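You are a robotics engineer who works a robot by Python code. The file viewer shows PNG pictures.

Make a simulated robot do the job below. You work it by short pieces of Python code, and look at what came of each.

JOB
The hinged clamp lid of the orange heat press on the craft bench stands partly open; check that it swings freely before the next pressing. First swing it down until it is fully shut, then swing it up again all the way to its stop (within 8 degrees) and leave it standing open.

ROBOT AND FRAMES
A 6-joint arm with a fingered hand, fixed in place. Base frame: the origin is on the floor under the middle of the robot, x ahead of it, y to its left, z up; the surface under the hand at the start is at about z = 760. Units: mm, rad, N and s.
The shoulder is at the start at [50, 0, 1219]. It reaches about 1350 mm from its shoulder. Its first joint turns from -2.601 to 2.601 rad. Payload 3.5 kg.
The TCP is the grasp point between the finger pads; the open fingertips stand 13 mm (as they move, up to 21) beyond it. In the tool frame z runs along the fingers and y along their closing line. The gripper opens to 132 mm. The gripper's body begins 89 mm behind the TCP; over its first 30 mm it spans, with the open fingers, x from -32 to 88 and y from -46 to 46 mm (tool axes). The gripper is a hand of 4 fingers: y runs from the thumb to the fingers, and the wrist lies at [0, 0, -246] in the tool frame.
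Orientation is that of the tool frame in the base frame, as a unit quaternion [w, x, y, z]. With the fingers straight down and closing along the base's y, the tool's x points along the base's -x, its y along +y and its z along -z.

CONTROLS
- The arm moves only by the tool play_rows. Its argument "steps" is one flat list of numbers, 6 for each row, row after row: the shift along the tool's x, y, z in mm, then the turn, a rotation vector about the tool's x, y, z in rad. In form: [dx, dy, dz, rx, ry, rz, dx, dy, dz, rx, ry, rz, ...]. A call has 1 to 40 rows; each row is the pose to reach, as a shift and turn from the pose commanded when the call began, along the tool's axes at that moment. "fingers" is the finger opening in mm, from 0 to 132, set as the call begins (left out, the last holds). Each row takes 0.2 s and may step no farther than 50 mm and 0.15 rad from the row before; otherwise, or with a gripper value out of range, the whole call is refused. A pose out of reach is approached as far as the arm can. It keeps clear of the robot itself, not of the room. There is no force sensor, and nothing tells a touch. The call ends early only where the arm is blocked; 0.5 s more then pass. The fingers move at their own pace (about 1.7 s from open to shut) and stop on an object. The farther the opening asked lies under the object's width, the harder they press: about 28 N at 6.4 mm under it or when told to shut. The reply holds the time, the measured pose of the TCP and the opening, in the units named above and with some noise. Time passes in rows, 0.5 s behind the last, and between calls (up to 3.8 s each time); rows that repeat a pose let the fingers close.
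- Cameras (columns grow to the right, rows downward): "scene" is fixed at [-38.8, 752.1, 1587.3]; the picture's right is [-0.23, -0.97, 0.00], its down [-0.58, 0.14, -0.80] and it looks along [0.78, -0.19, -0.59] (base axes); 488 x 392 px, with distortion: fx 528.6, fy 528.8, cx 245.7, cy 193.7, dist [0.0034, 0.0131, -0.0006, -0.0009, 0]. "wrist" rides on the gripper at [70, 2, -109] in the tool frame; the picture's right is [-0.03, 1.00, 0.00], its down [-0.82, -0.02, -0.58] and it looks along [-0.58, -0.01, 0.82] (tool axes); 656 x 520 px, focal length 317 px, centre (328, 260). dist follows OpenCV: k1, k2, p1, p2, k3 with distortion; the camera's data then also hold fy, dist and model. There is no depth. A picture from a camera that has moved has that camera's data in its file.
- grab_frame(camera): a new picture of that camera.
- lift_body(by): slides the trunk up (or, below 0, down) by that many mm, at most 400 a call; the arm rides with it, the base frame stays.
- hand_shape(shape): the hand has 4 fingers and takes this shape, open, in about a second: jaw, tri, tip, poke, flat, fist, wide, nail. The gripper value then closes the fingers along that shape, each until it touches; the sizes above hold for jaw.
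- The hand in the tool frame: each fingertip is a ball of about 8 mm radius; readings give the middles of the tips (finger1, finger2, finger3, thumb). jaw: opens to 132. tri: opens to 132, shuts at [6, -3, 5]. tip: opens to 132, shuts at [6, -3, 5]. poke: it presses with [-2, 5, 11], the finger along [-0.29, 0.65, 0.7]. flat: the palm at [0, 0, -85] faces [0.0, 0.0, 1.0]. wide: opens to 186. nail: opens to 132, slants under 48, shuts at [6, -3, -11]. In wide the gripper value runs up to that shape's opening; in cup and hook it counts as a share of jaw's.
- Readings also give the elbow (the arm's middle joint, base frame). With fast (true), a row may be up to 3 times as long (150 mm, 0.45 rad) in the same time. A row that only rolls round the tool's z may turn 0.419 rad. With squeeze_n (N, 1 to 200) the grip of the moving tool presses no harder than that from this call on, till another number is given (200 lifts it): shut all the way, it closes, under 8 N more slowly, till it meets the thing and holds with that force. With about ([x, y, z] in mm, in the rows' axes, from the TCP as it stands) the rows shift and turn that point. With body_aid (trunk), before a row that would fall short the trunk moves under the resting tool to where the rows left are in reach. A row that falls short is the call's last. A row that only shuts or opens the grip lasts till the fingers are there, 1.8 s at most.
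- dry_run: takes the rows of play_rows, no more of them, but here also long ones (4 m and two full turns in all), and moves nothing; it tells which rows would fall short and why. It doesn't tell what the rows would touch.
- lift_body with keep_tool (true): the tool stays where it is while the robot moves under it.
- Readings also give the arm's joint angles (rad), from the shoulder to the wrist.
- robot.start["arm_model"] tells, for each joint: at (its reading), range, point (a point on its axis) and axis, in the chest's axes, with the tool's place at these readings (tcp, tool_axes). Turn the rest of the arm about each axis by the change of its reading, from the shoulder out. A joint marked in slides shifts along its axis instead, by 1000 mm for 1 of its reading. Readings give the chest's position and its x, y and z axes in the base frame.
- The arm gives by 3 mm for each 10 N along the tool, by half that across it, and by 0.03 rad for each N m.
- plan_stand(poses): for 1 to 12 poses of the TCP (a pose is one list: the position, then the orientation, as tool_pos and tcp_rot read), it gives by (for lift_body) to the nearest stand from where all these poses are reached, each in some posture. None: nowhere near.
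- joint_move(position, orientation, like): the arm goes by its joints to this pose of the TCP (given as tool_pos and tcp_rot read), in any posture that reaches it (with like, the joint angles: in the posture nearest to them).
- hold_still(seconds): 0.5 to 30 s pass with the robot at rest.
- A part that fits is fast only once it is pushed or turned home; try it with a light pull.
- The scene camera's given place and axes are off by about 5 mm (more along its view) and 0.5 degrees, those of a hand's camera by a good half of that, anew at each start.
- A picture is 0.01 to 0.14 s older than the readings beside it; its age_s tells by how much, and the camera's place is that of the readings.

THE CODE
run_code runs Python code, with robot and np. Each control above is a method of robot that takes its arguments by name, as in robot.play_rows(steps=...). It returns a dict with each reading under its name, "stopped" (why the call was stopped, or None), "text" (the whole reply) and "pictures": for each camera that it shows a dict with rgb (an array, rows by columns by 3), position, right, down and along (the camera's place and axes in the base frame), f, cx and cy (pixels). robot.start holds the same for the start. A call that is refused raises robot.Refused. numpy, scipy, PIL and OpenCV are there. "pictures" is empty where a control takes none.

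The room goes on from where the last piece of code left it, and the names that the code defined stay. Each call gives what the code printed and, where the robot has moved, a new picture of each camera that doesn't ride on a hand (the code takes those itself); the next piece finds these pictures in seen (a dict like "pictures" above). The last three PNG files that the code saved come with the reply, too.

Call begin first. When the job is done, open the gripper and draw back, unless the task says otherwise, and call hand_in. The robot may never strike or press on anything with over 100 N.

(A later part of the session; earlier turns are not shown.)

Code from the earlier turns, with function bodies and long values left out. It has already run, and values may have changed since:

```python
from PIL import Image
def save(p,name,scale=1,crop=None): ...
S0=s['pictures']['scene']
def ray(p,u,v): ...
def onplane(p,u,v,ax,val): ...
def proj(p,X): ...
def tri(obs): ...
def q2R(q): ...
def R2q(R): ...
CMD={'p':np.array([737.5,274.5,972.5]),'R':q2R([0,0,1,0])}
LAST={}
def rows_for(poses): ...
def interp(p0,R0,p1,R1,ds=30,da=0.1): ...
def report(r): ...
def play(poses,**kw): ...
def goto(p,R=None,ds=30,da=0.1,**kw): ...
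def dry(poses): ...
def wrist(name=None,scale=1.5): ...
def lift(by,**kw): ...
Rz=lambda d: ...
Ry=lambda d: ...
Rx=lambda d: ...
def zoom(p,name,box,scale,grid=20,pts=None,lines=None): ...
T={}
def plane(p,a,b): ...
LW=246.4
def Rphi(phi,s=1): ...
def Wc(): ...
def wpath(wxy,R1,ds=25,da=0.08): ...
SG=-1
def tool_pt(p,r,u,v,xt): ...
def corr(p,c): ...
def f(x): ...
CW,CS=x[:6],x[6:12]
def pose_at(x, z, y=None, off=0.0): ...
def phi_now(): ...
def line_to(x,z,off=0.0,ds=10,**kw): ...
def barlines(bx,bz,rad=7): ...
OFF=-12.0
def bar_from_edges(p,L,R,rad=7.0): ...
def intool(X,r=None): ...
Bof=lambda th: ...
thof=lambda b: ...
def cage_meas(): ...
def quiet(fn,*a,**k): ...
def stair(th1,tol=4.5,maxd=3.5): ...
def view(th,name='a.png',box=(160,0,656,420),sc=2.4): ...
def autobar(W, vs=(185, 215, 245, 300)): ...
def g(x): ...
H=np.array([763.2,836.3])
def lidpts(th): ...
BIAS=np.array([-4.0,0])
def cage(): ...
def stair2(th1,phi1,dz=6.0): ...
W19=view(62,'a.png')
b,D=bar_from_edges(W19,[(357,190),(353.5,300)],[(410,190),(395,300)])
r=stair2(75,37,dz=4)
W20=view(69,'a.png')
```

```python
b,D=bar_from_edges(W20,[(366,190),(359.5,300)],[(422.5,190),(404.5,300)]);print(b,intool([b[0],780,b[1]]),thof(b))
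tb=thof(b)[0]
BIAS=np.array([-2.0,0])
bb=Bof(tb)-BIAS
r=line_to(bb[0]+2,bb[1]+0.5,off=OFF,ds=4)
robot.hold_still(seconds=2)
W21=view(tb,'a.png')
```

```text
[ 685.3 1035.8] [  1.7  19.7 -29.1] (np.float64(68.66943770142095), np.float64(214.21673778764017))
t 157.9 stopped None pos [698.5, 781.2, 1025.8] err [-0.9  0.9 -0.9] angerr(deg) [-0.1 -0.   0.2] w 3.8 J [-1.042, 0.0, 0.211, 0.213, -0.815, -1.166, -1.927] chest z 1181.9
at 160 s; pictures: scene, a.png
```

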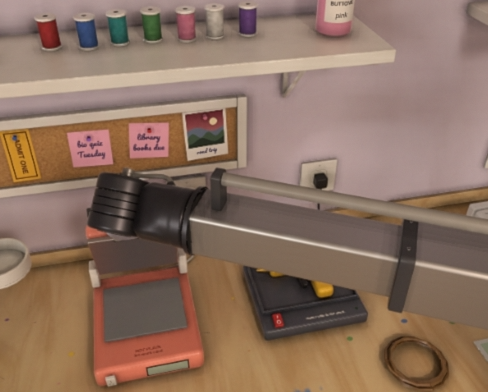

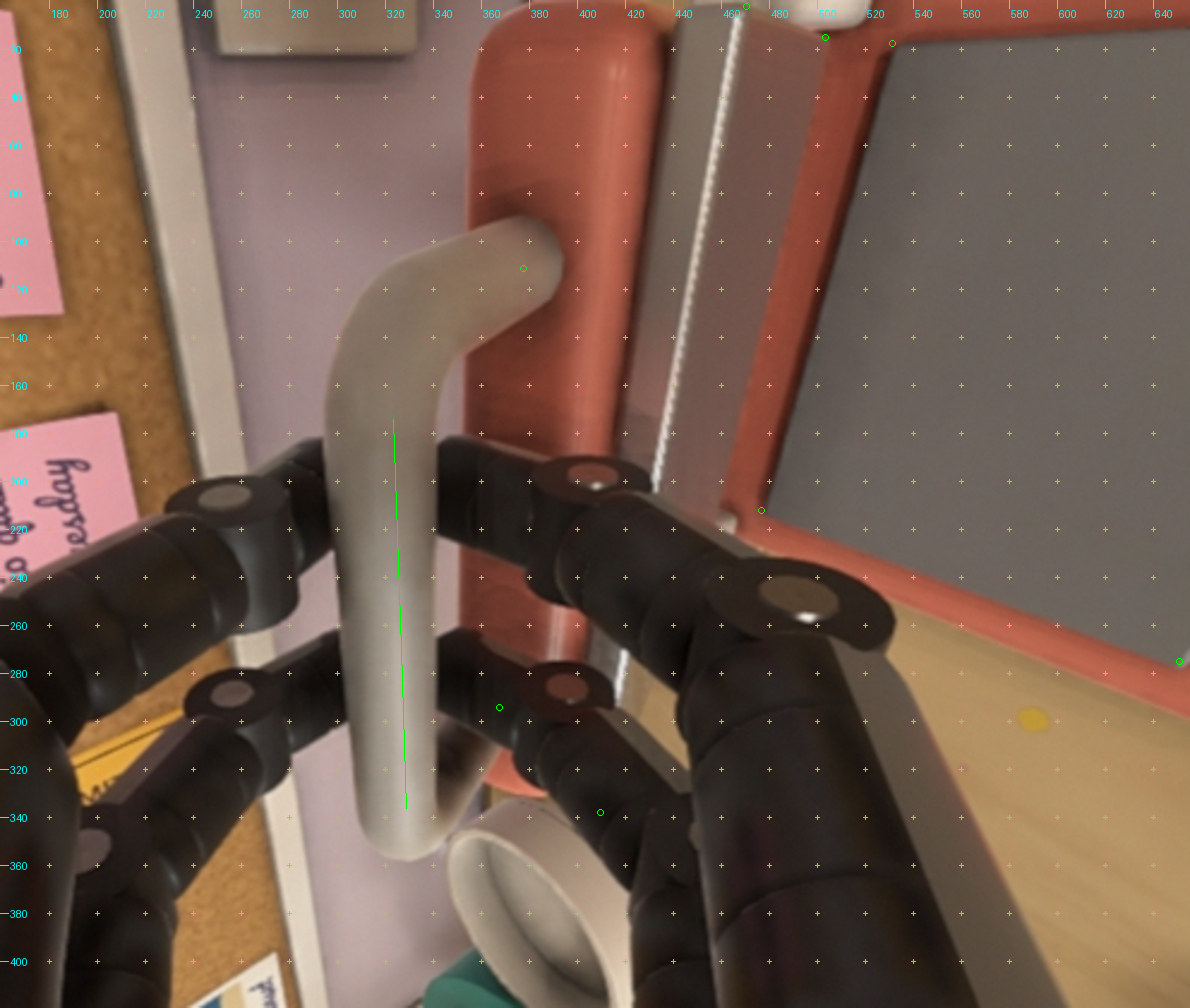

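```python
play([(CMD['p'],CMD['R'])]*3,fingers=29)
c0_=CMD['p']+CMD['R'].apply([0,0,OFF]); a=np.radians(phi_now())
line_to(c0_[0]-45*np.cos(a),c0_[2]+45*np.sin(a),off=OFF,ds=6)
c0_=CMD['p']; line_to(630,1075,ds=8)
play([(CMD['p'],CMD['R'])]*3,fingers=5)
print(phi_now(),Wc())
# flatten: tilt up, then trunk down
line_to(625,1135,ds=12)
lift(-85)
print(phi_now(),Wc(),CMD['p'])
W22=view(69,'a.png')
```

```text
t 161.3 stopped None pos [698.6, 781.2, 1025.8] err [-0.8  0.9 -0.9] angerr(deg) [-0.1 -0.   0.2] w 26.9 J [-1.042, 0.0, 0.211, 0.213, -0.815, -1.166, -1.927] chest z 1181.9
t 163.3 stopped None pos [666.1, 781.4, 1055.3] err [ 0.6  1.1 -1.2] angerr(deg) [-0.2  0.3  0.1] w 26.9 J [-1.094, 0.0, 0.199, 0.201, -0.977, -1.164, -1.834] chest z 1182.4
t 164.9 stopped None pos [627.9, 782.6, 1075.2] err [-2.1  2.3  0.2] angerr(deg) [ 0.2 -0.  -0.1] w 26.9 J [-1.143, 0.0, 0.188, 0.19, -1.082, -1.187, -1.763] chest z 1182.4
t 166.4 stopped None pos [627.7, 782.5, 1074.9] err [-2.3  2.2 -0.1] angerr(deg) [-0.1  0.1 -0. ] w 4.3 J [-1.143, 0.0, 0.188, 0.19, -1.082, -1.189, -1.766] chest z 1182.4
25.774374908479814 [ 408.1  780.3 1182.1]
t 168.2 stopped None pos [623.3, 780.2, 1134.8] err [-1.7 -0.1 -0.2] angerr(deg) [ 0.2  0.  -0.1] w 5.2 J [-1.169, 0.0, 0.183, 0.185, -1.361, -1.176, -1.649] chest z 1182.4
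t 169.7 stopped None pos [624.6, 779.6, 1050.1] err [-0.4 -0.7  0.1] angerr(deg) [ 0.1 -0.1 -0.1] w 5.2 J [-1.169, 0.0, 0.183, 0.185, -1.36, -1.178, -1.653] chest z 1097.0
11.029938928859256 [ 383.2  780.3 1097.1] [ 625.   780.3 1050. ]
at 170 s; pictures: scene, a.png
```

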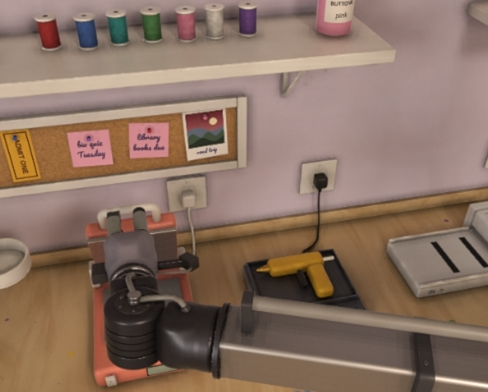

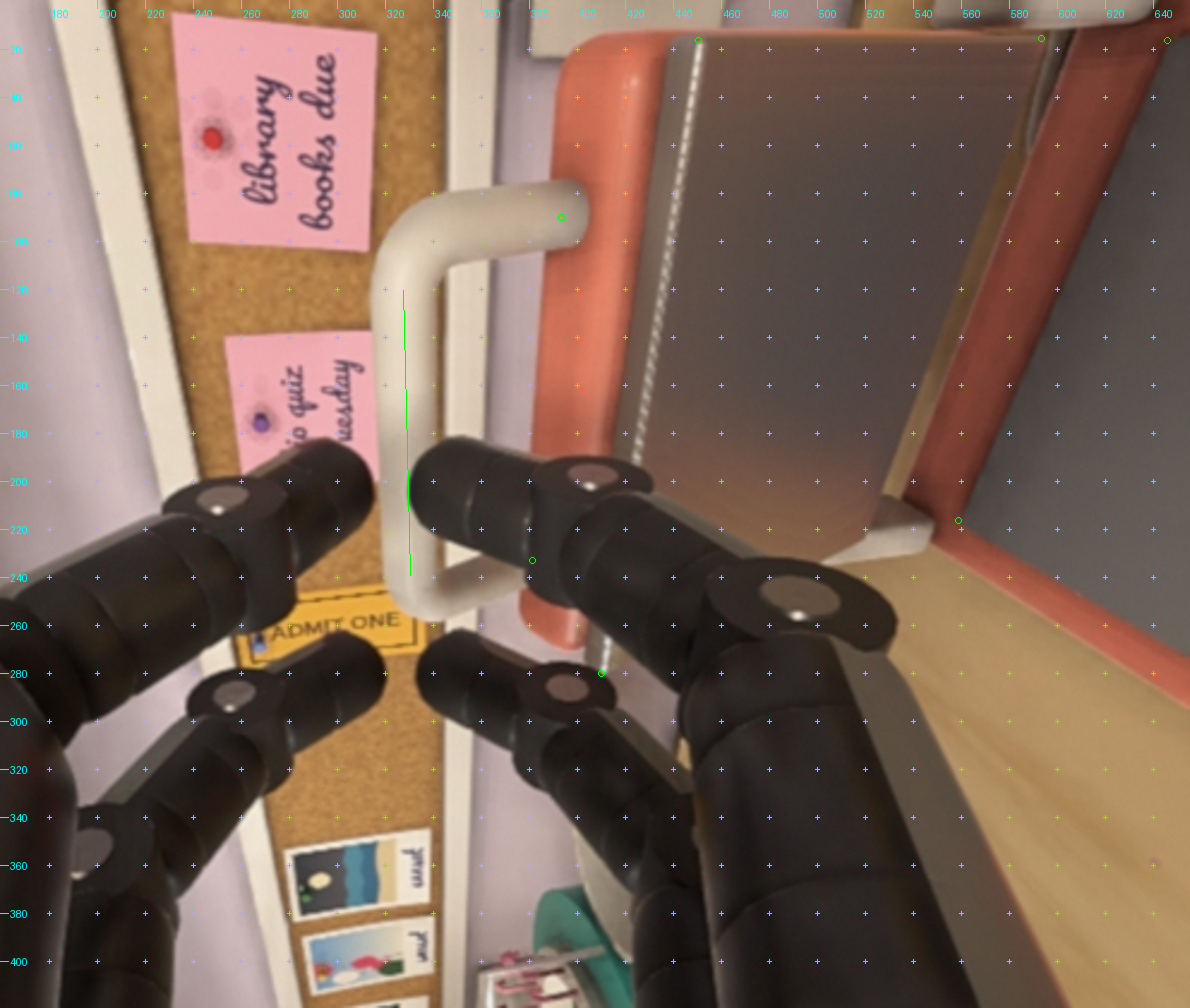

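```python
GO=16.0
def arc_push(t0,t1,step=0.9,**kw):
    n=int(max(1,np.ceil(abs(t1-t0)/step)))
    return play([pose_at(*(Bof(t)+[1,0]),off=GO) for t in np.linspace(t0,t1,n+1)[1:]],**kw)
def groove_meas():
    r=LAST['r'];c=np.array(r['tool_pos'])+q2R(r['tcp_rot']).apply([0,0,GO]); return c[[0,2]]
b=Bof(69); line_to(b[0]-10,b[1]-1,off=GO,ds=6,fingers=4)
line_to(b[0],b[1]-0.5,off=GO,ds=3)
r=arc_push(69,78); print(r['fingertips'],thof(groove_meas()))
W23=view(78,'b.png')
r=arc_push(78,90); print(r['fingertips'],thof(groove_meas()),phi_now())
W24=view(90,'a.png')
```

```text
t 171.8 stopped None pos [660.7, 778.3, 1036.7] err [-1.  -2.  -0.4] angerr(deg) [ 0.2 -0.2 -0. ] w 4.2 J [-1.126, 0.0, 0.19, 0.192, -1.302, -1.141, -1.682] chest z 1096.4
t 172.9 stopped None pos [669.5, 780.0, 1037.5] err [-2.2 -0.3 -0.1] angerr(deg) [ 0.2 -0.1 -0. ] w 4.2 J [-1.117, 0.0, 0.194, 0.195, -1.3, -1.133, -1.684] chest z 1096.4
t 175.4 stopped None pos [701.6, 779.8, 1046.3] err [-2.9 -0.5 -0.6] angerr(deg) [-0.1  0.1 -0.1] w 6.6 J [-1.087, 0.0, 0.201, 0.202, -1.339, -1.1, -1.677] chest z 1096.5
[[18.3, 9.3, 4.8], [-17.7, 8.9, 5.3], [-18.4, -9.5, 6.0], [17.5, -9.8, 4.4]] (np.float64(77.46898412819712), np.float64(211.74952648422007))
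t 178.7 stopped None pos [741.7, 781.4, 1049.8] err [-6.8  1.1 -1.5] angerr(deg) [-0.   0.2 -0. ] w 4.4 J [-1.047, 0.0, 0.209, 0.211, -1.351, -1.058, -1.677] chest z 1096.4
[[17.9, 11.5, 5.5], [-17.8, 10.6, 5.6], [-17.5, -10.8, 6.2], [17.5, -9.8, 4.4]] (np.float64(88.42446773812208), np.float64(210.55192336288493)) 10.727288692139007
at 179 s; pictures: scene, b.png, a.png
```

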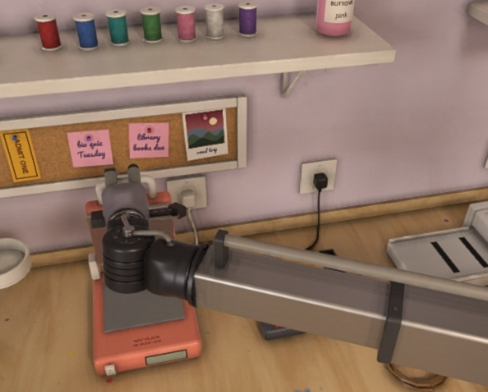

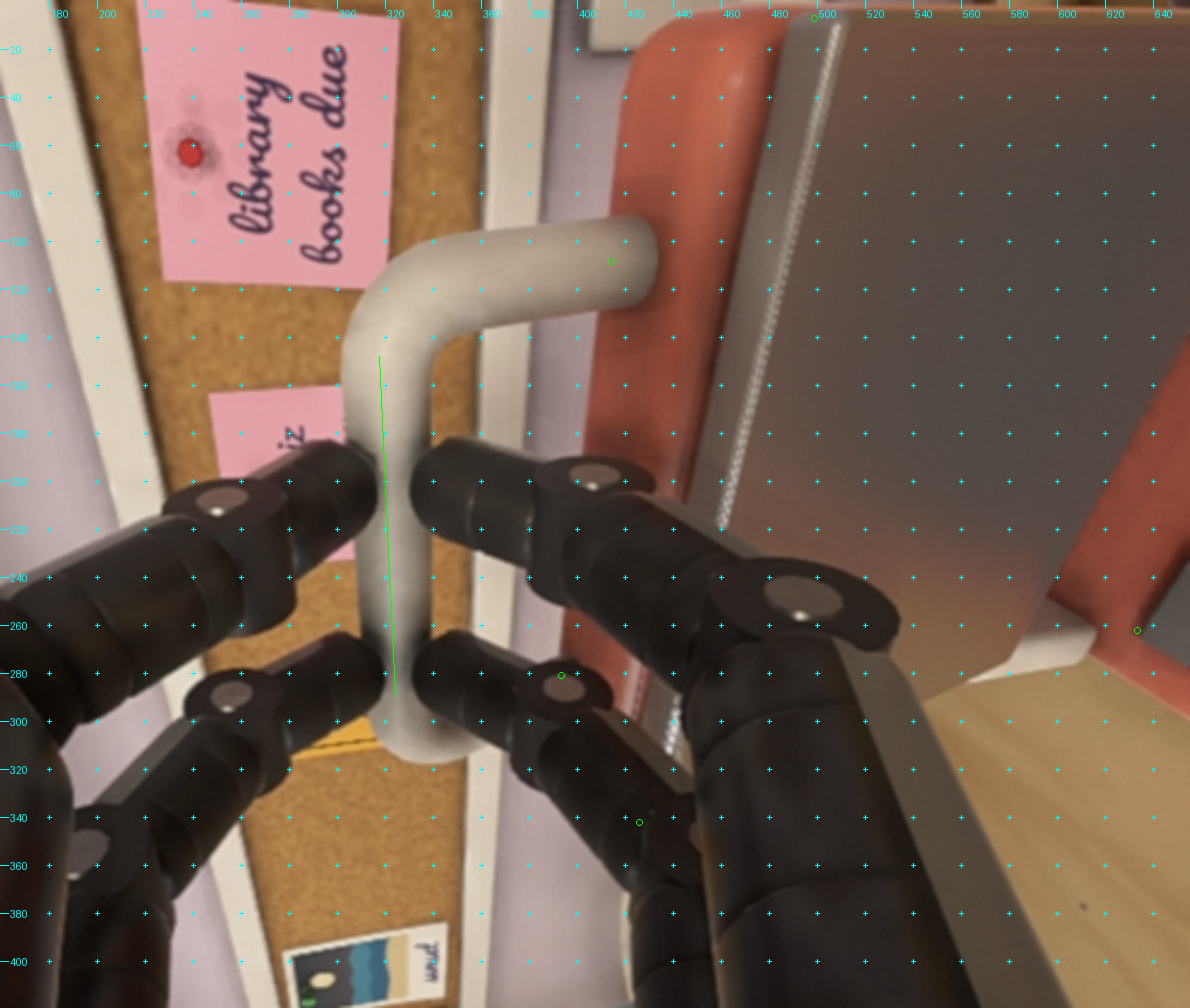

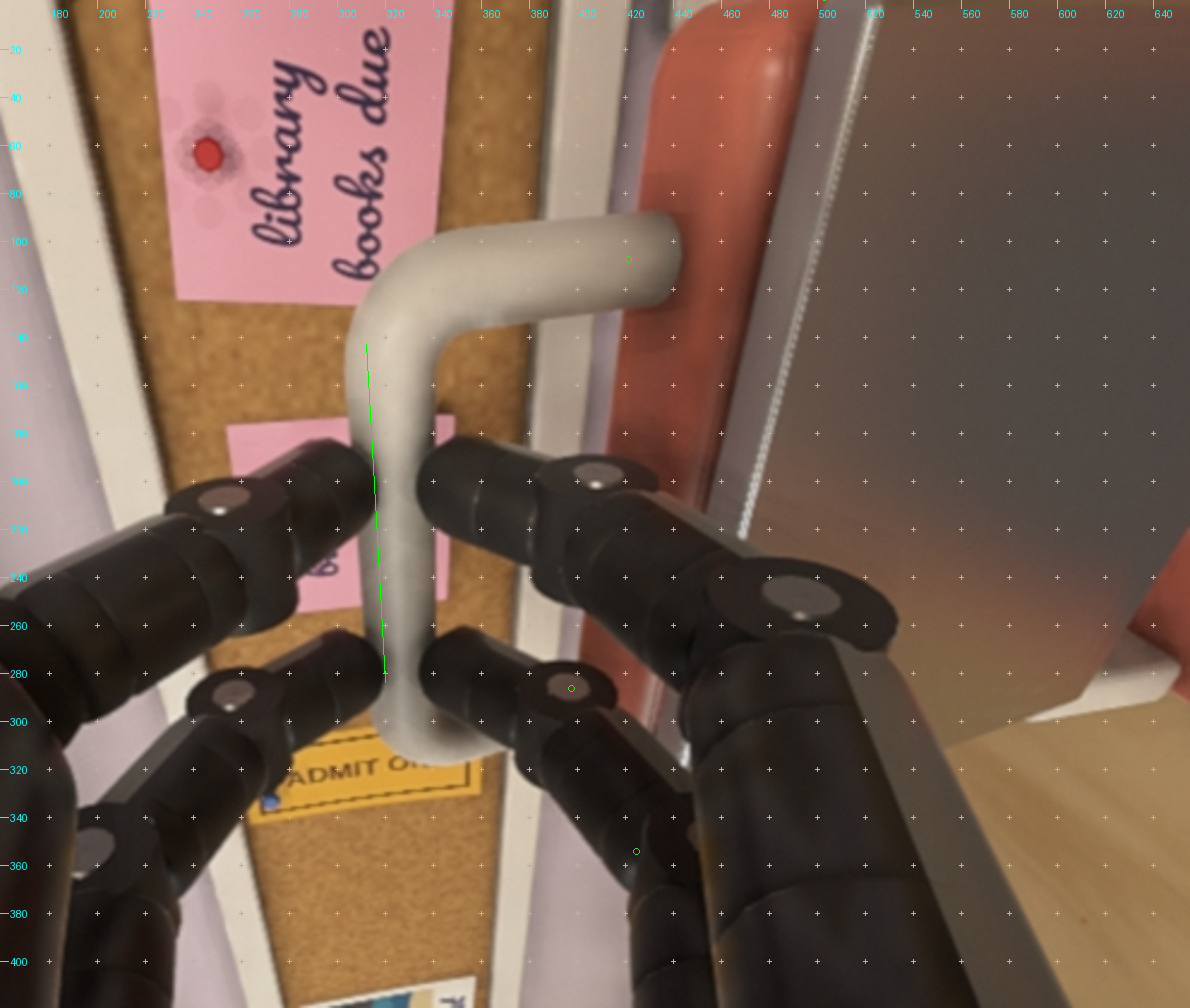

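```python
Sa=seen['scene']
zoom(Sa,'c.png',(70,150,220,392),5,grid=10)
r=arc_push(90,83,step=0.35); print(r['fingertips'],thof(groove_meas()))
Sb=robot.grab_frame(camera='scene')['pictures']['scene']
r=arc_push(83,74,step=0.35); print(r['fingertips'],thof(groove_meas()))
Sc=robot.grab_frame(camera='scene')['pictures']['scene']
box=(80,300,215,392)
im=Image.new('RGB',(135*5*2,92*5*2))
for i,s_ in enumerate((S0,Sa,Sb,Sc)):
    im.paste(Image.fromarray(s_['rgb']).crop(box).resize((675,460),Image.BICUBIC),((i%2)*675,(i//2)*460))
im.save('d.png')
W25=view(80,'a.png')
```

```text
t 183.0 stopped None pos [722.6, 780.2, 1049.2] err [-0.1 -0.1 -0.6] angerr(deg) [ 0.  -0.  -0.2] w 3.9 J [-1.068, 0.0, 0.204, 0.206, -1.351, -1.08, -1.674] chest z 1096.5
[[18.7, 10.2, 5.0], [-18.3, 9.8, 5.3], [-19.0, -8.7, 5.1], [17.5, -9.8, 4.4]] (np.float64(83.2329508385168), np.float64(211.29892855493523))
t 188.6 stopped None pos [688.8, 780.0, 1042.4] err [-1.3 -0.3 -1.2] angerr(deg) [ 0.2 -0.  -0.1] w 3.9 J [-1.1, 0.0, 0.197, 0.199, -1.326, -1.112, -1.677] chest z 1096.5
[[18.7, 10.2, 5.0], [-18.3, 9.8, 5.3], [-19.0, -8.7, 5.1], [17.5, -9.8, 4.4]] (np.float64(73.8234588744882), np.float64(210.9859857573158))
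at 189 s; pictures: scene, c.png, d.png, a.png
```

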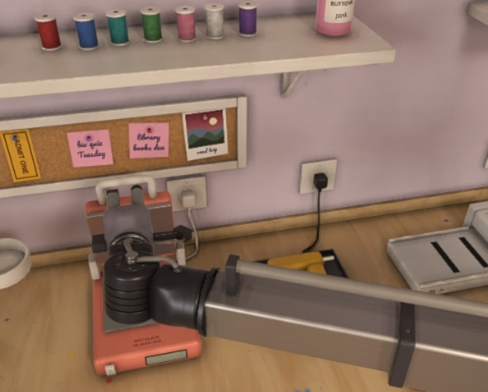

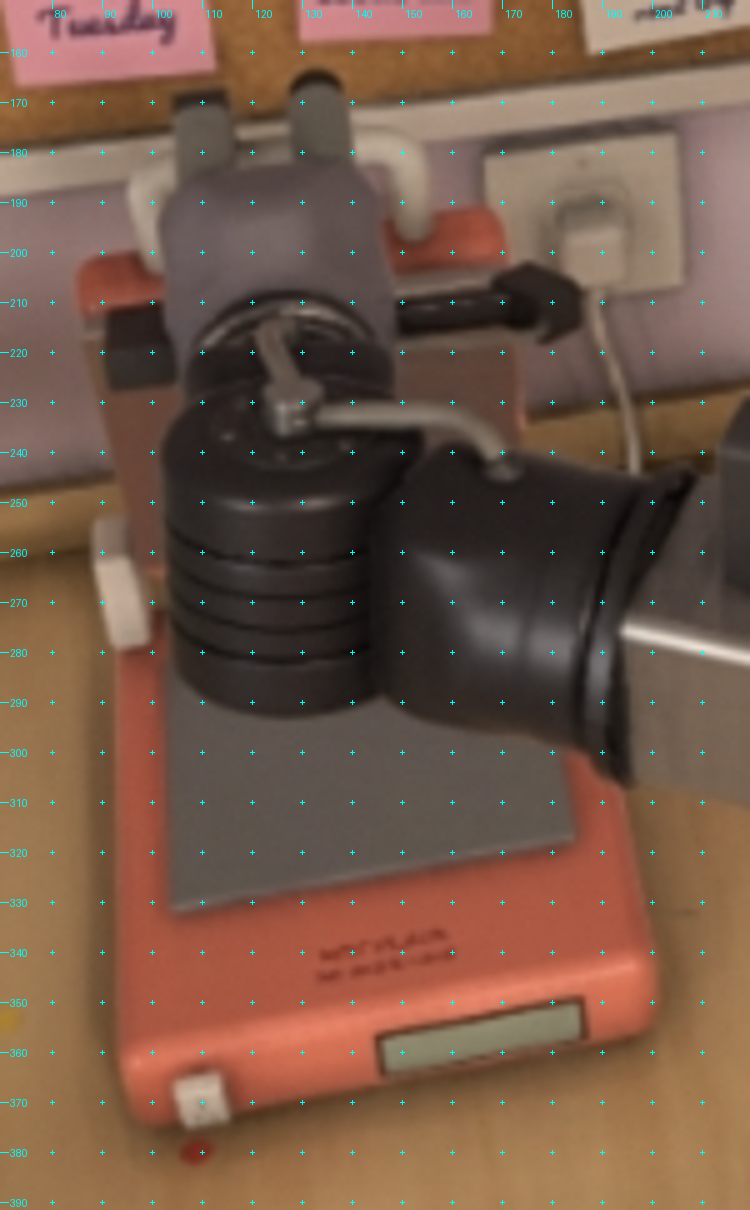

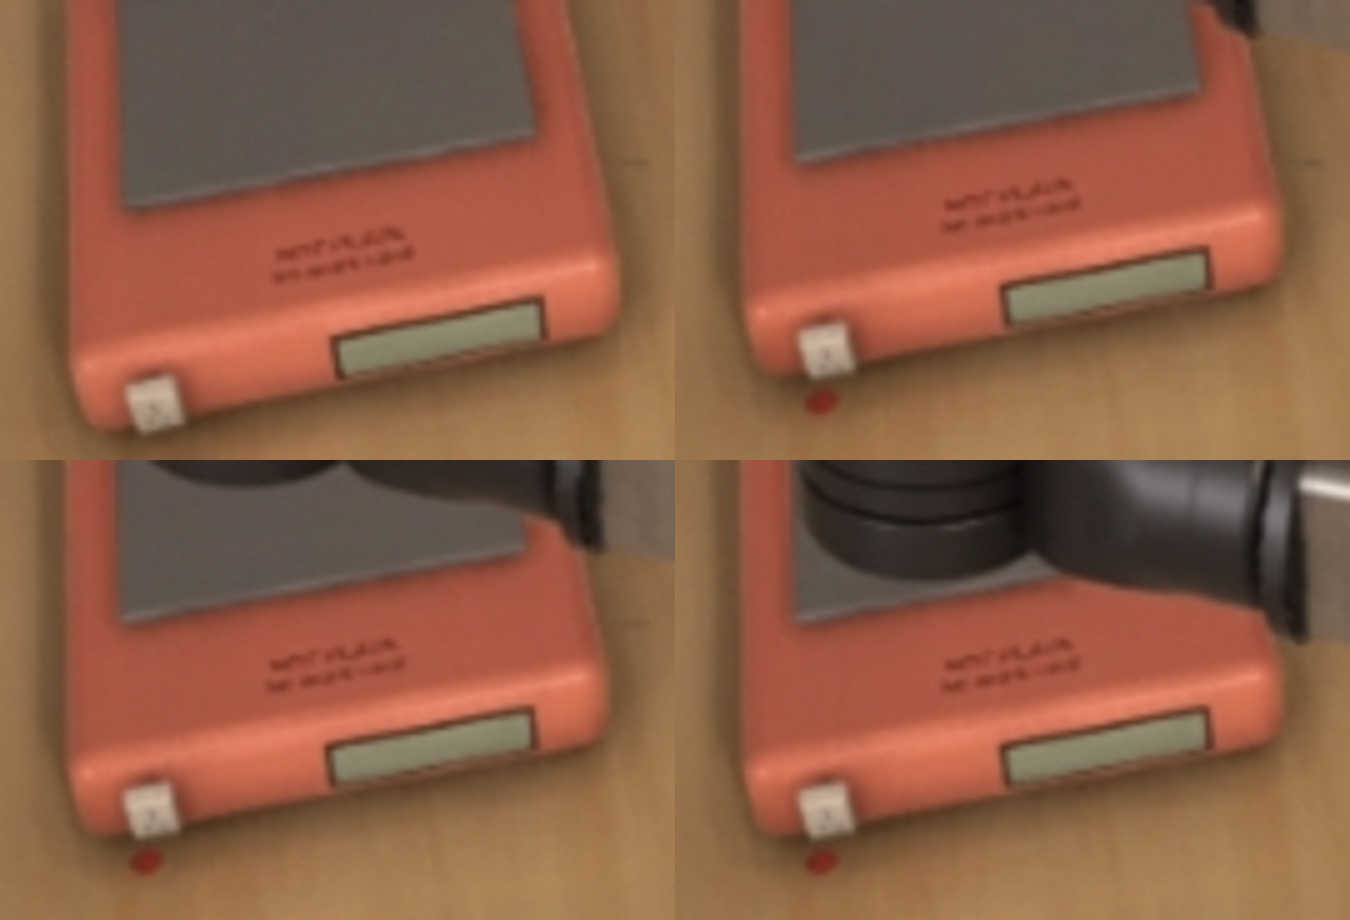

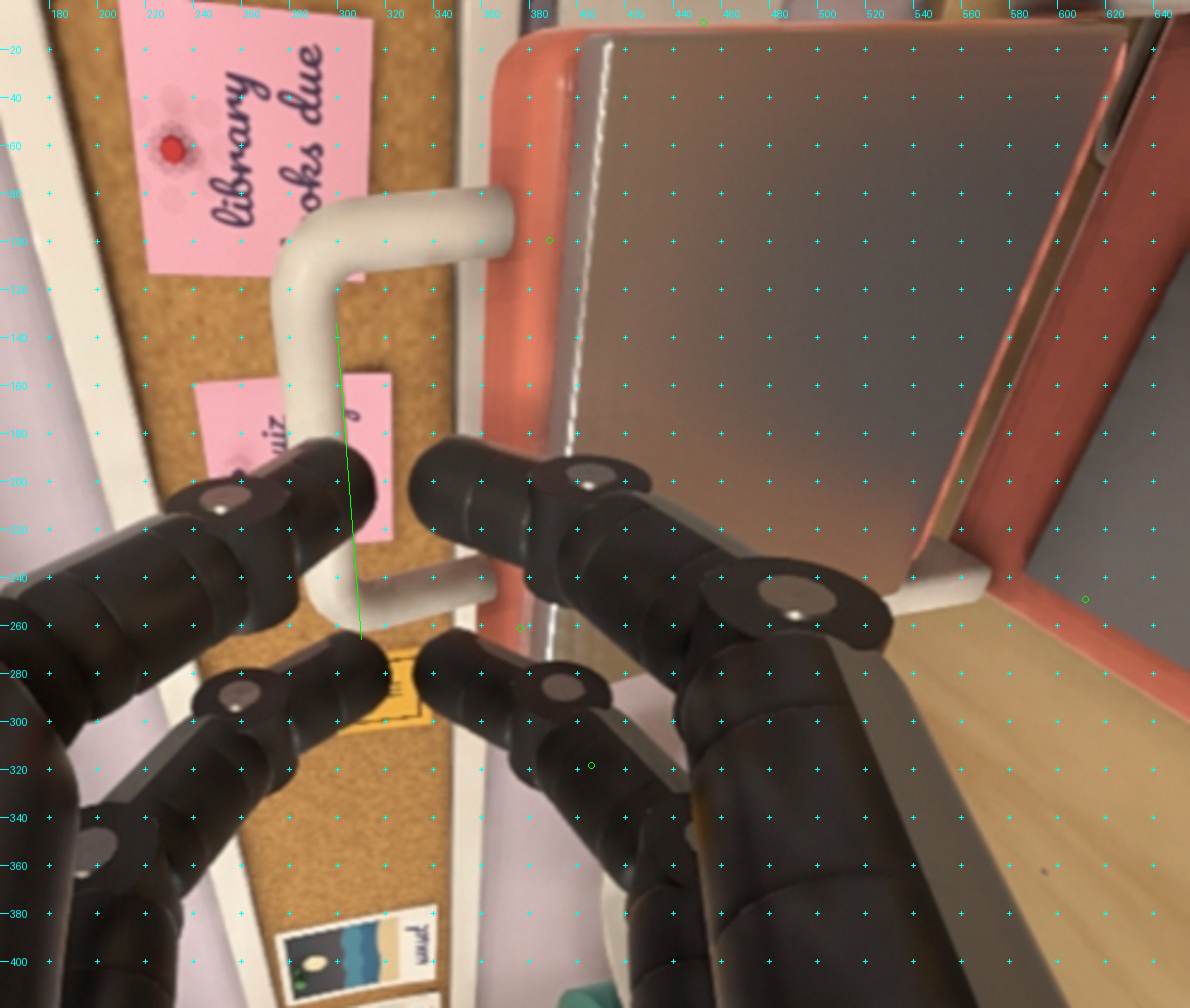

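```python
line_to(620,1052,ds=12)
play(wpath([345,640],Rz(8)*Rphi(24,SG)),fingers=110)
robot.hold_still(seconds=3)
W26=wrist()
S1=robot.grab_frame(camera='scene')['pictures']['scene']
zoom(corr(W26,CW),'a.png',(180,40,560,400),3.2,pts=[T[k] for k in ('padFR','padFL','padBR','padBL')])
zoom(S1,'c.png',(70,160,220,392),6,grid=10)
```

```text
t 190.3 stopped None pos [618.4, 779.6, 1050.5] err [-1.6 -0.7 -1.5] angerr(deg) [-0.1 -0.  -0.1] w 3.9 J [-1.175, 0.0, 0.182, 0.185, -1.368, -1.182, -1.649] chest z 1096.5
t 192.0 stopped None pos [564.4, 672.6, 996.3] err [-3.5  1.3 -0.6] angerr(deg) [-0.2  0.   0.1] w 108.9 J [-1.143, 0.0, 0.112, 0.113, -1.084, -1.058, -1.827] chest z 1096.5
at 195 s; pictures: scene, a.png, c.png
```

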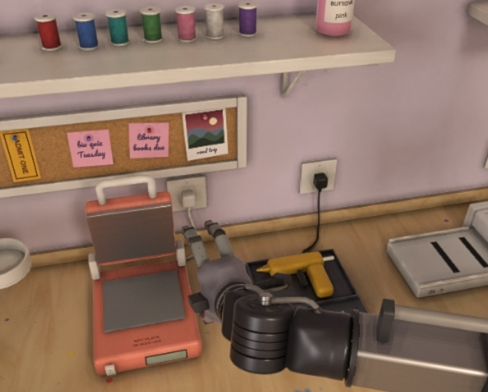

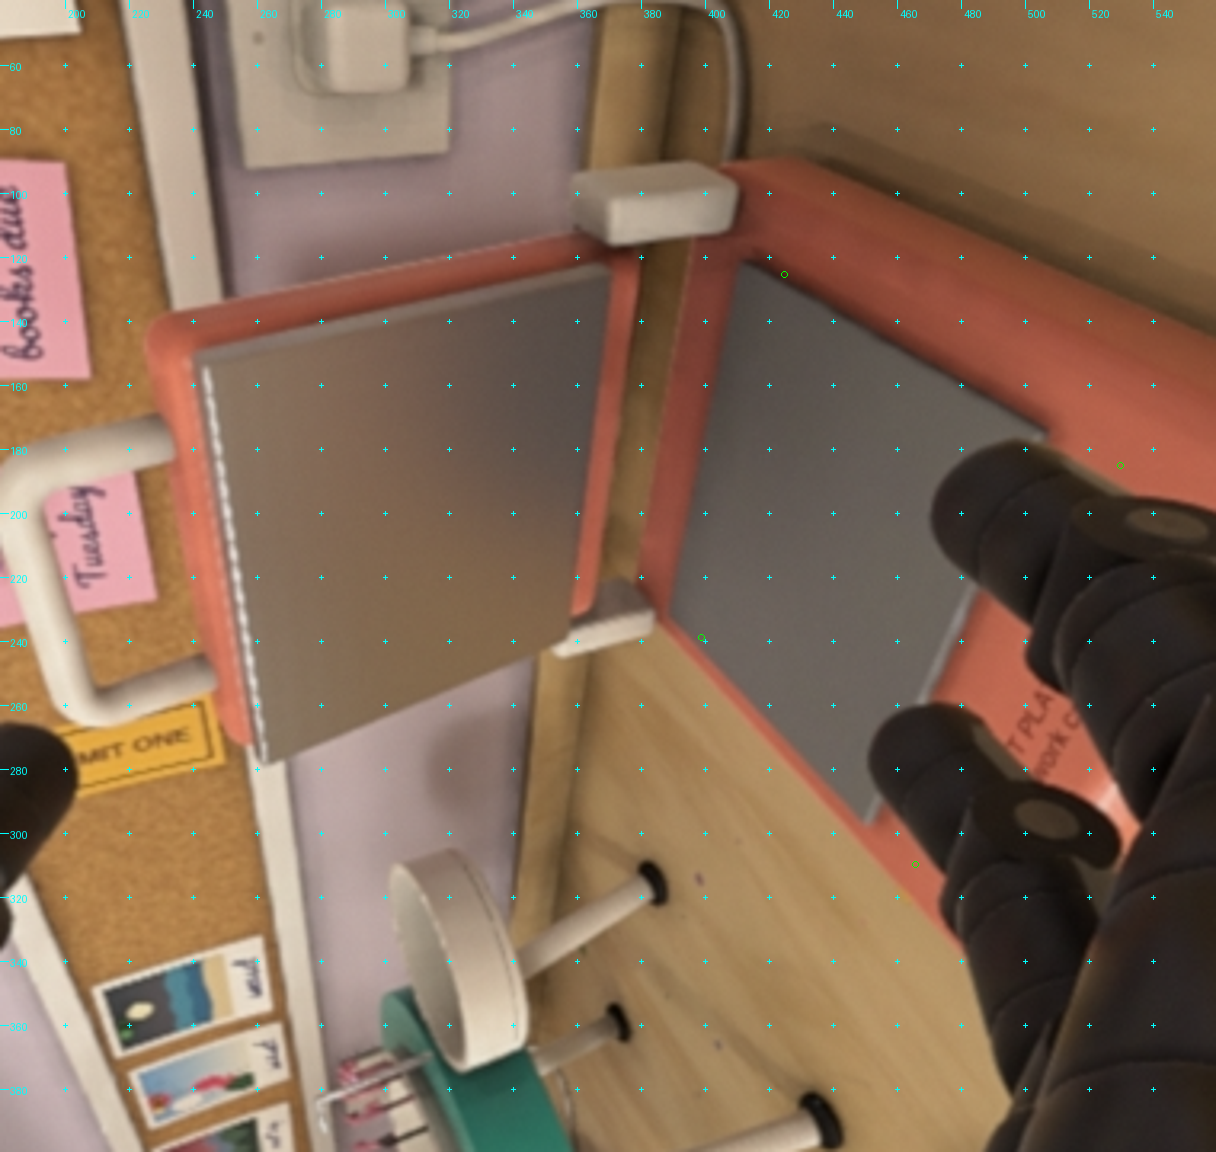

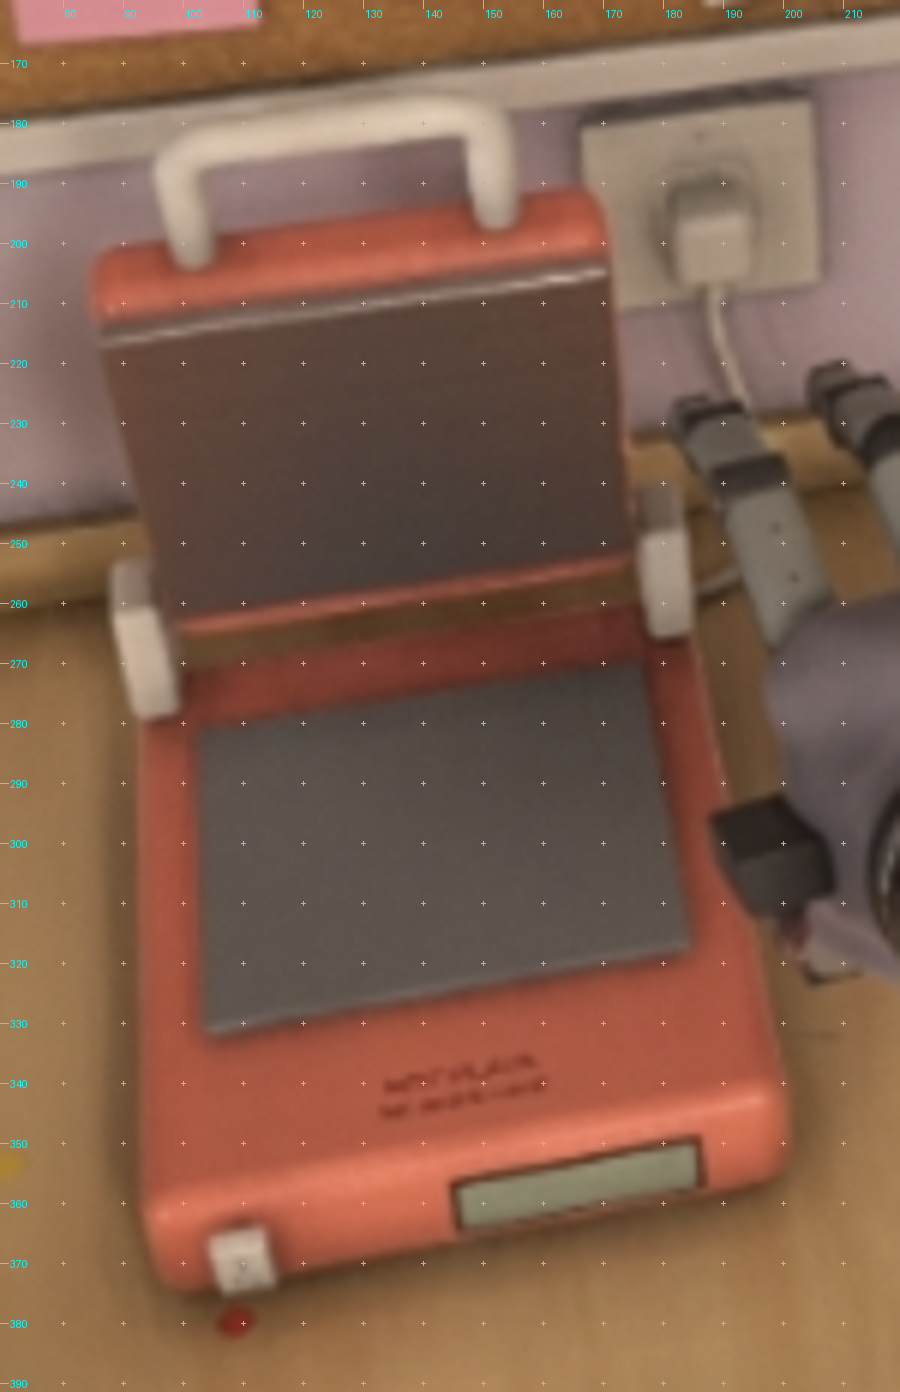

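```python
c=corr(W26,CW);cs=corr(S1,CS)
N={}
for k,a,b in [('padFR',(506,175.5),(184.5,317)),('padFL',(450,297),(103.5,331)),('padBR',(411.5,121),(176.5,269.5)),('padBL',(389,231.5),(102,281)),('platFR',(243.5,153.5),(170.5,204.7)),('platFL',(262.5,278.5),(86.5,216.7)),('platBR',(370.5,125),(175,251.5))]:
    N[k],res=tri([(c,*a),(cs,*b)]); print(k,N[k],N[k]-T[k],res)
d=N['platFR']-N['platBR'];print('lid angle',np.degrees(np.arctan2(d[2],-d[0])))
sh=np.mean([N[k]-T[k] for k in ('padFR','padFL','padBR','padBL')],0);print('shift',sh)
Hn=H+[sh[0],0];v=N['platFR'][[0,2]]-Hn;v0=np.array([603.2,819.7])-H
print('angle from shut',np.degrees(np.arctan2(v[1],-v[0])-np.arctan2(v0[1],-v0[0])))
box=(75,165,185,230)
im=Image.new('RGB',(110*6*2,65*6))
for i,s_ in enumerate((Sa,S1)):
    im.paste(Image.fromarray(s_['rgb']).crop(box).resize((660,390),Image.BICUBIC),(i*660,0))
im.save('d.png')
```

```text
padFR [629.7 706.4 809.6] [19.3  1.   3.7] [array([-0.5,  0. ]), array([0.1, 0.2])]
padFL [631.6 854.8 808.7] [21.   0.6  3.1] [array([0.3, 0.1]), array([-0. , -0.2])]
padBR [757.5 705.6 810.4] [17.1  0.6  4.5] [array([-0.3, -0.1]), array([-0. ,  0.2])]
padBL [761.5 855.9 807.2] [19.3  0.6  3.4] [array([-0.1, -0. ]), array([0. , 0.1])]
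platFR [739.7 706.1 992.6] [76.1  1.6 29.1] [array([-0.4, -0.4]), array([-0.1,  0.2])]
platFL [737.9 855.  992.6] [74.6 -0.9 29.4] [array([0.2, 0.1]), array([ 0. , -0.1])]
platBR [759.5 704.9 858.9] [23.1  0.9 13.5] [array([-0.1, -0. ]), array([-0. ,  0.1])]
lid angle 81.56531977540423
shift [19.2  0.7  3.7]
angle from shut 80.6420050894187
at 195 s; pictures: d.png
```

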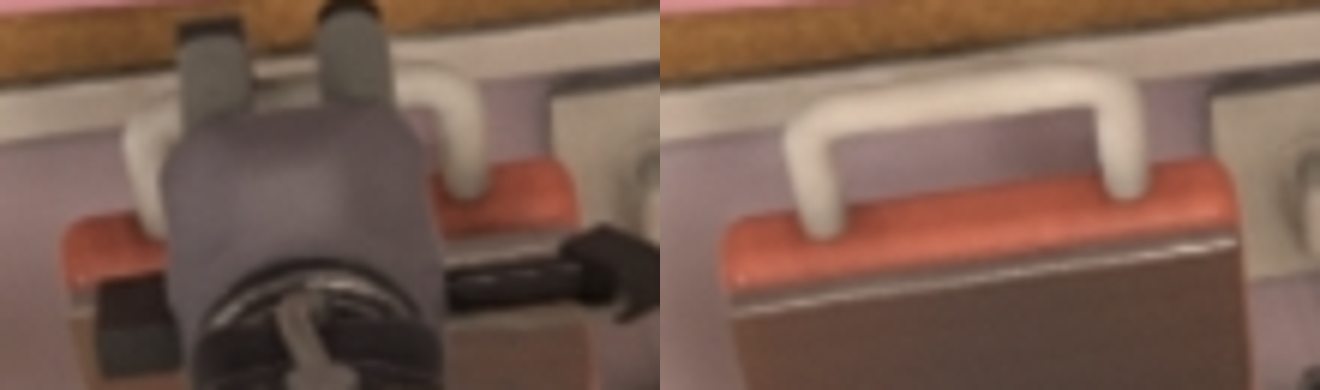

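```python
lift(50)
play(wpath([250,560],Rz(8)*Rphi(24,SG)),fingers=132)
robot.hold_still(seconds=5)
S2=robot.grab_frame(camera='scene')['pictures']['scene']
im=Image.new('RGB',(488*2,392))
im.paste(Image.fromarray(S0['rgb']),(0,0));im.paste(Image.fromarray(S2['rgb']),(488,0))
im.resize((1708,686),Image.LANCZOS).save('d.png')
zoom(S2,'c.png',(70,160,220,392),4,grid=10)
W27=wrist('a.png')
```

```text
t 196.0 stopped None pos [564.2, 671.8, 1047.5] err [-3.7  0.5  0.6] angerr(deg) [-0.2 -0.1 -0.1] w 108.8 J [-1.143, 0.0, 0.112, 0.113, -1.086, -1.059, -1.827] chest z 1147.9
t 197.4 stopped None pos [469.6, 595.3, 1046.4] err [-3.3  4.  -0.5] angerr(deg) [-0.1 -0.1 -0.1] w 131.0 J [-1.236, 0.0, 0.058, 0.059, -1.108, -1.14, -1.778] chest z 1146.0
at 202 s; pictures: scene, d.png, c.png, a.png
```

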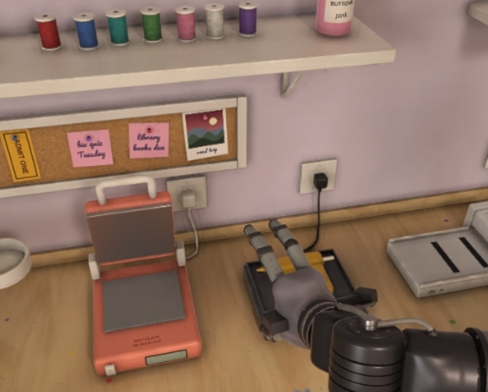

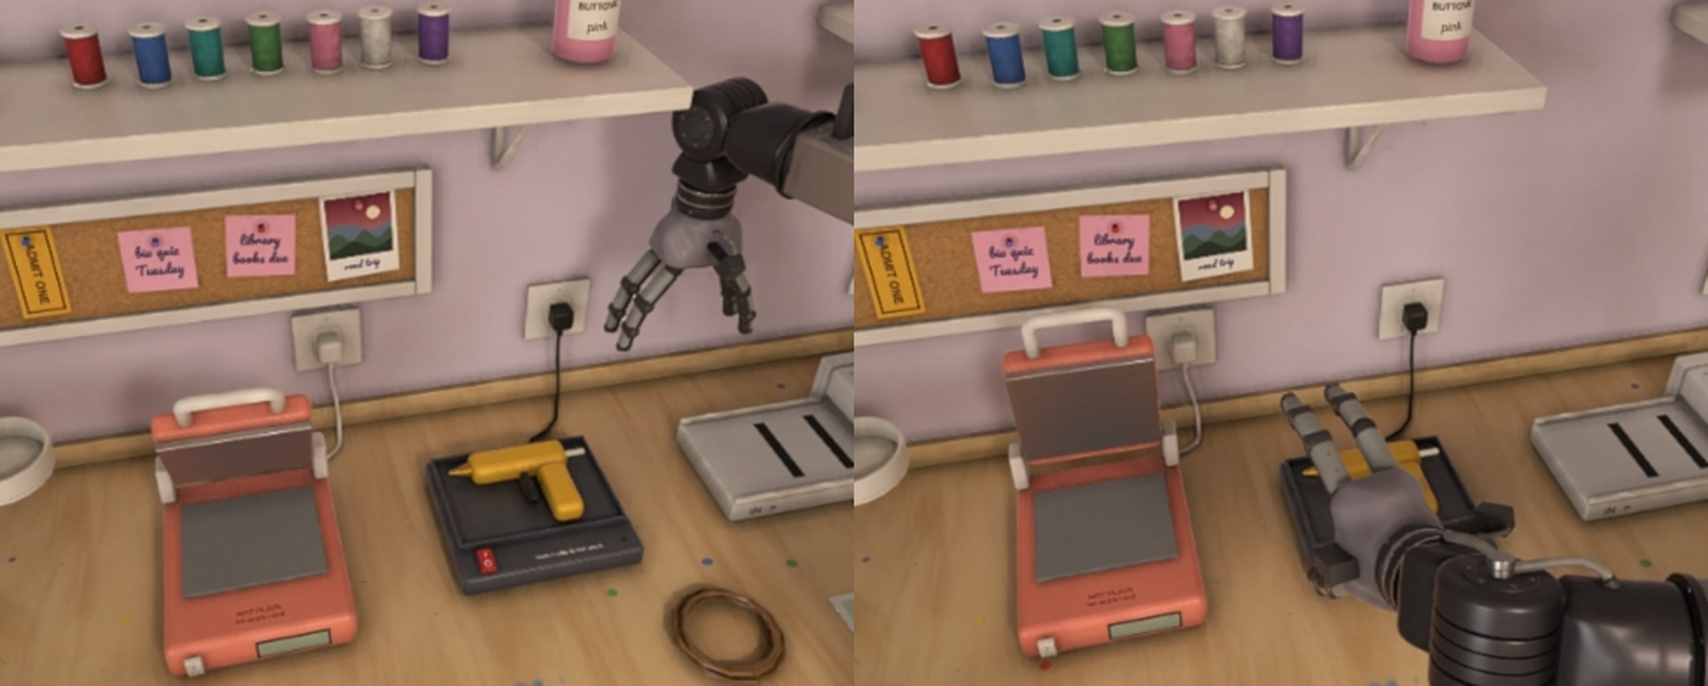

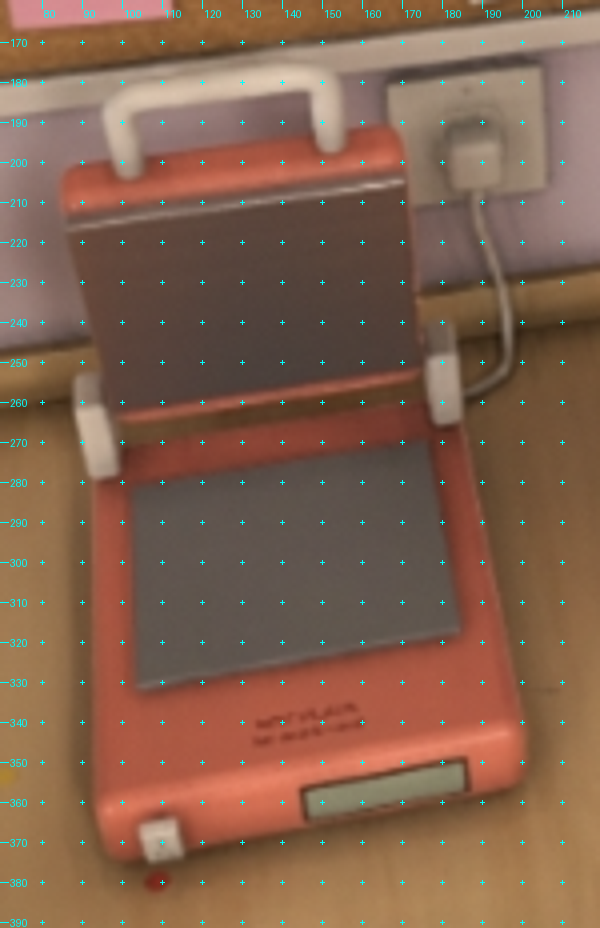

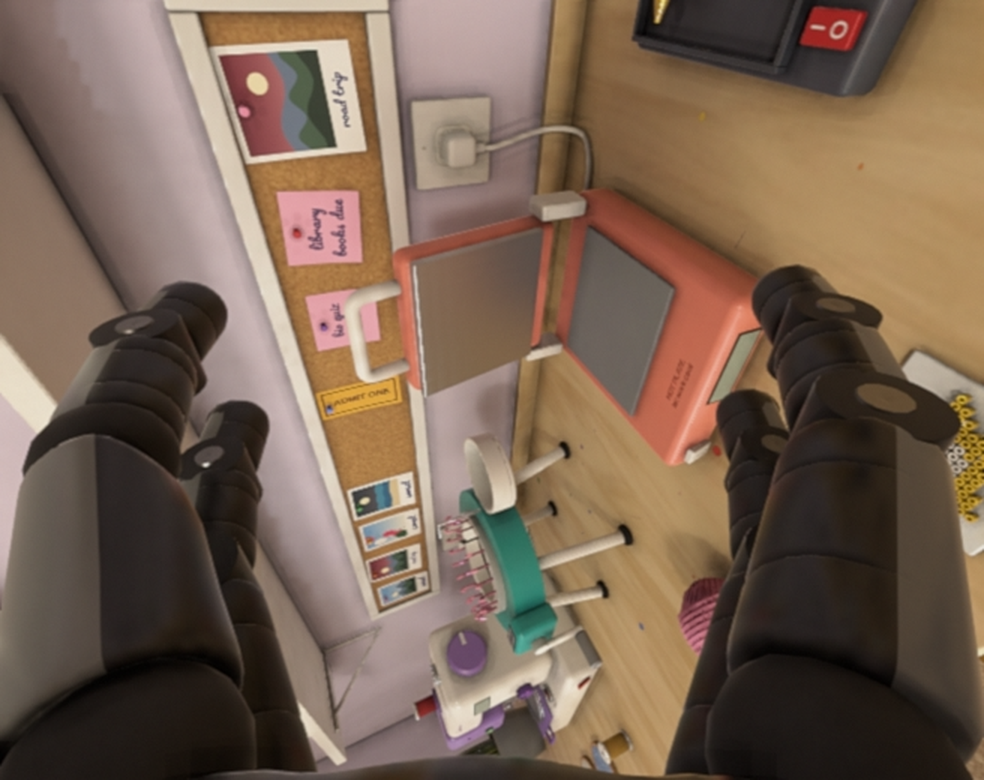

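Request:
hand_in()

```text
Handed in.
```

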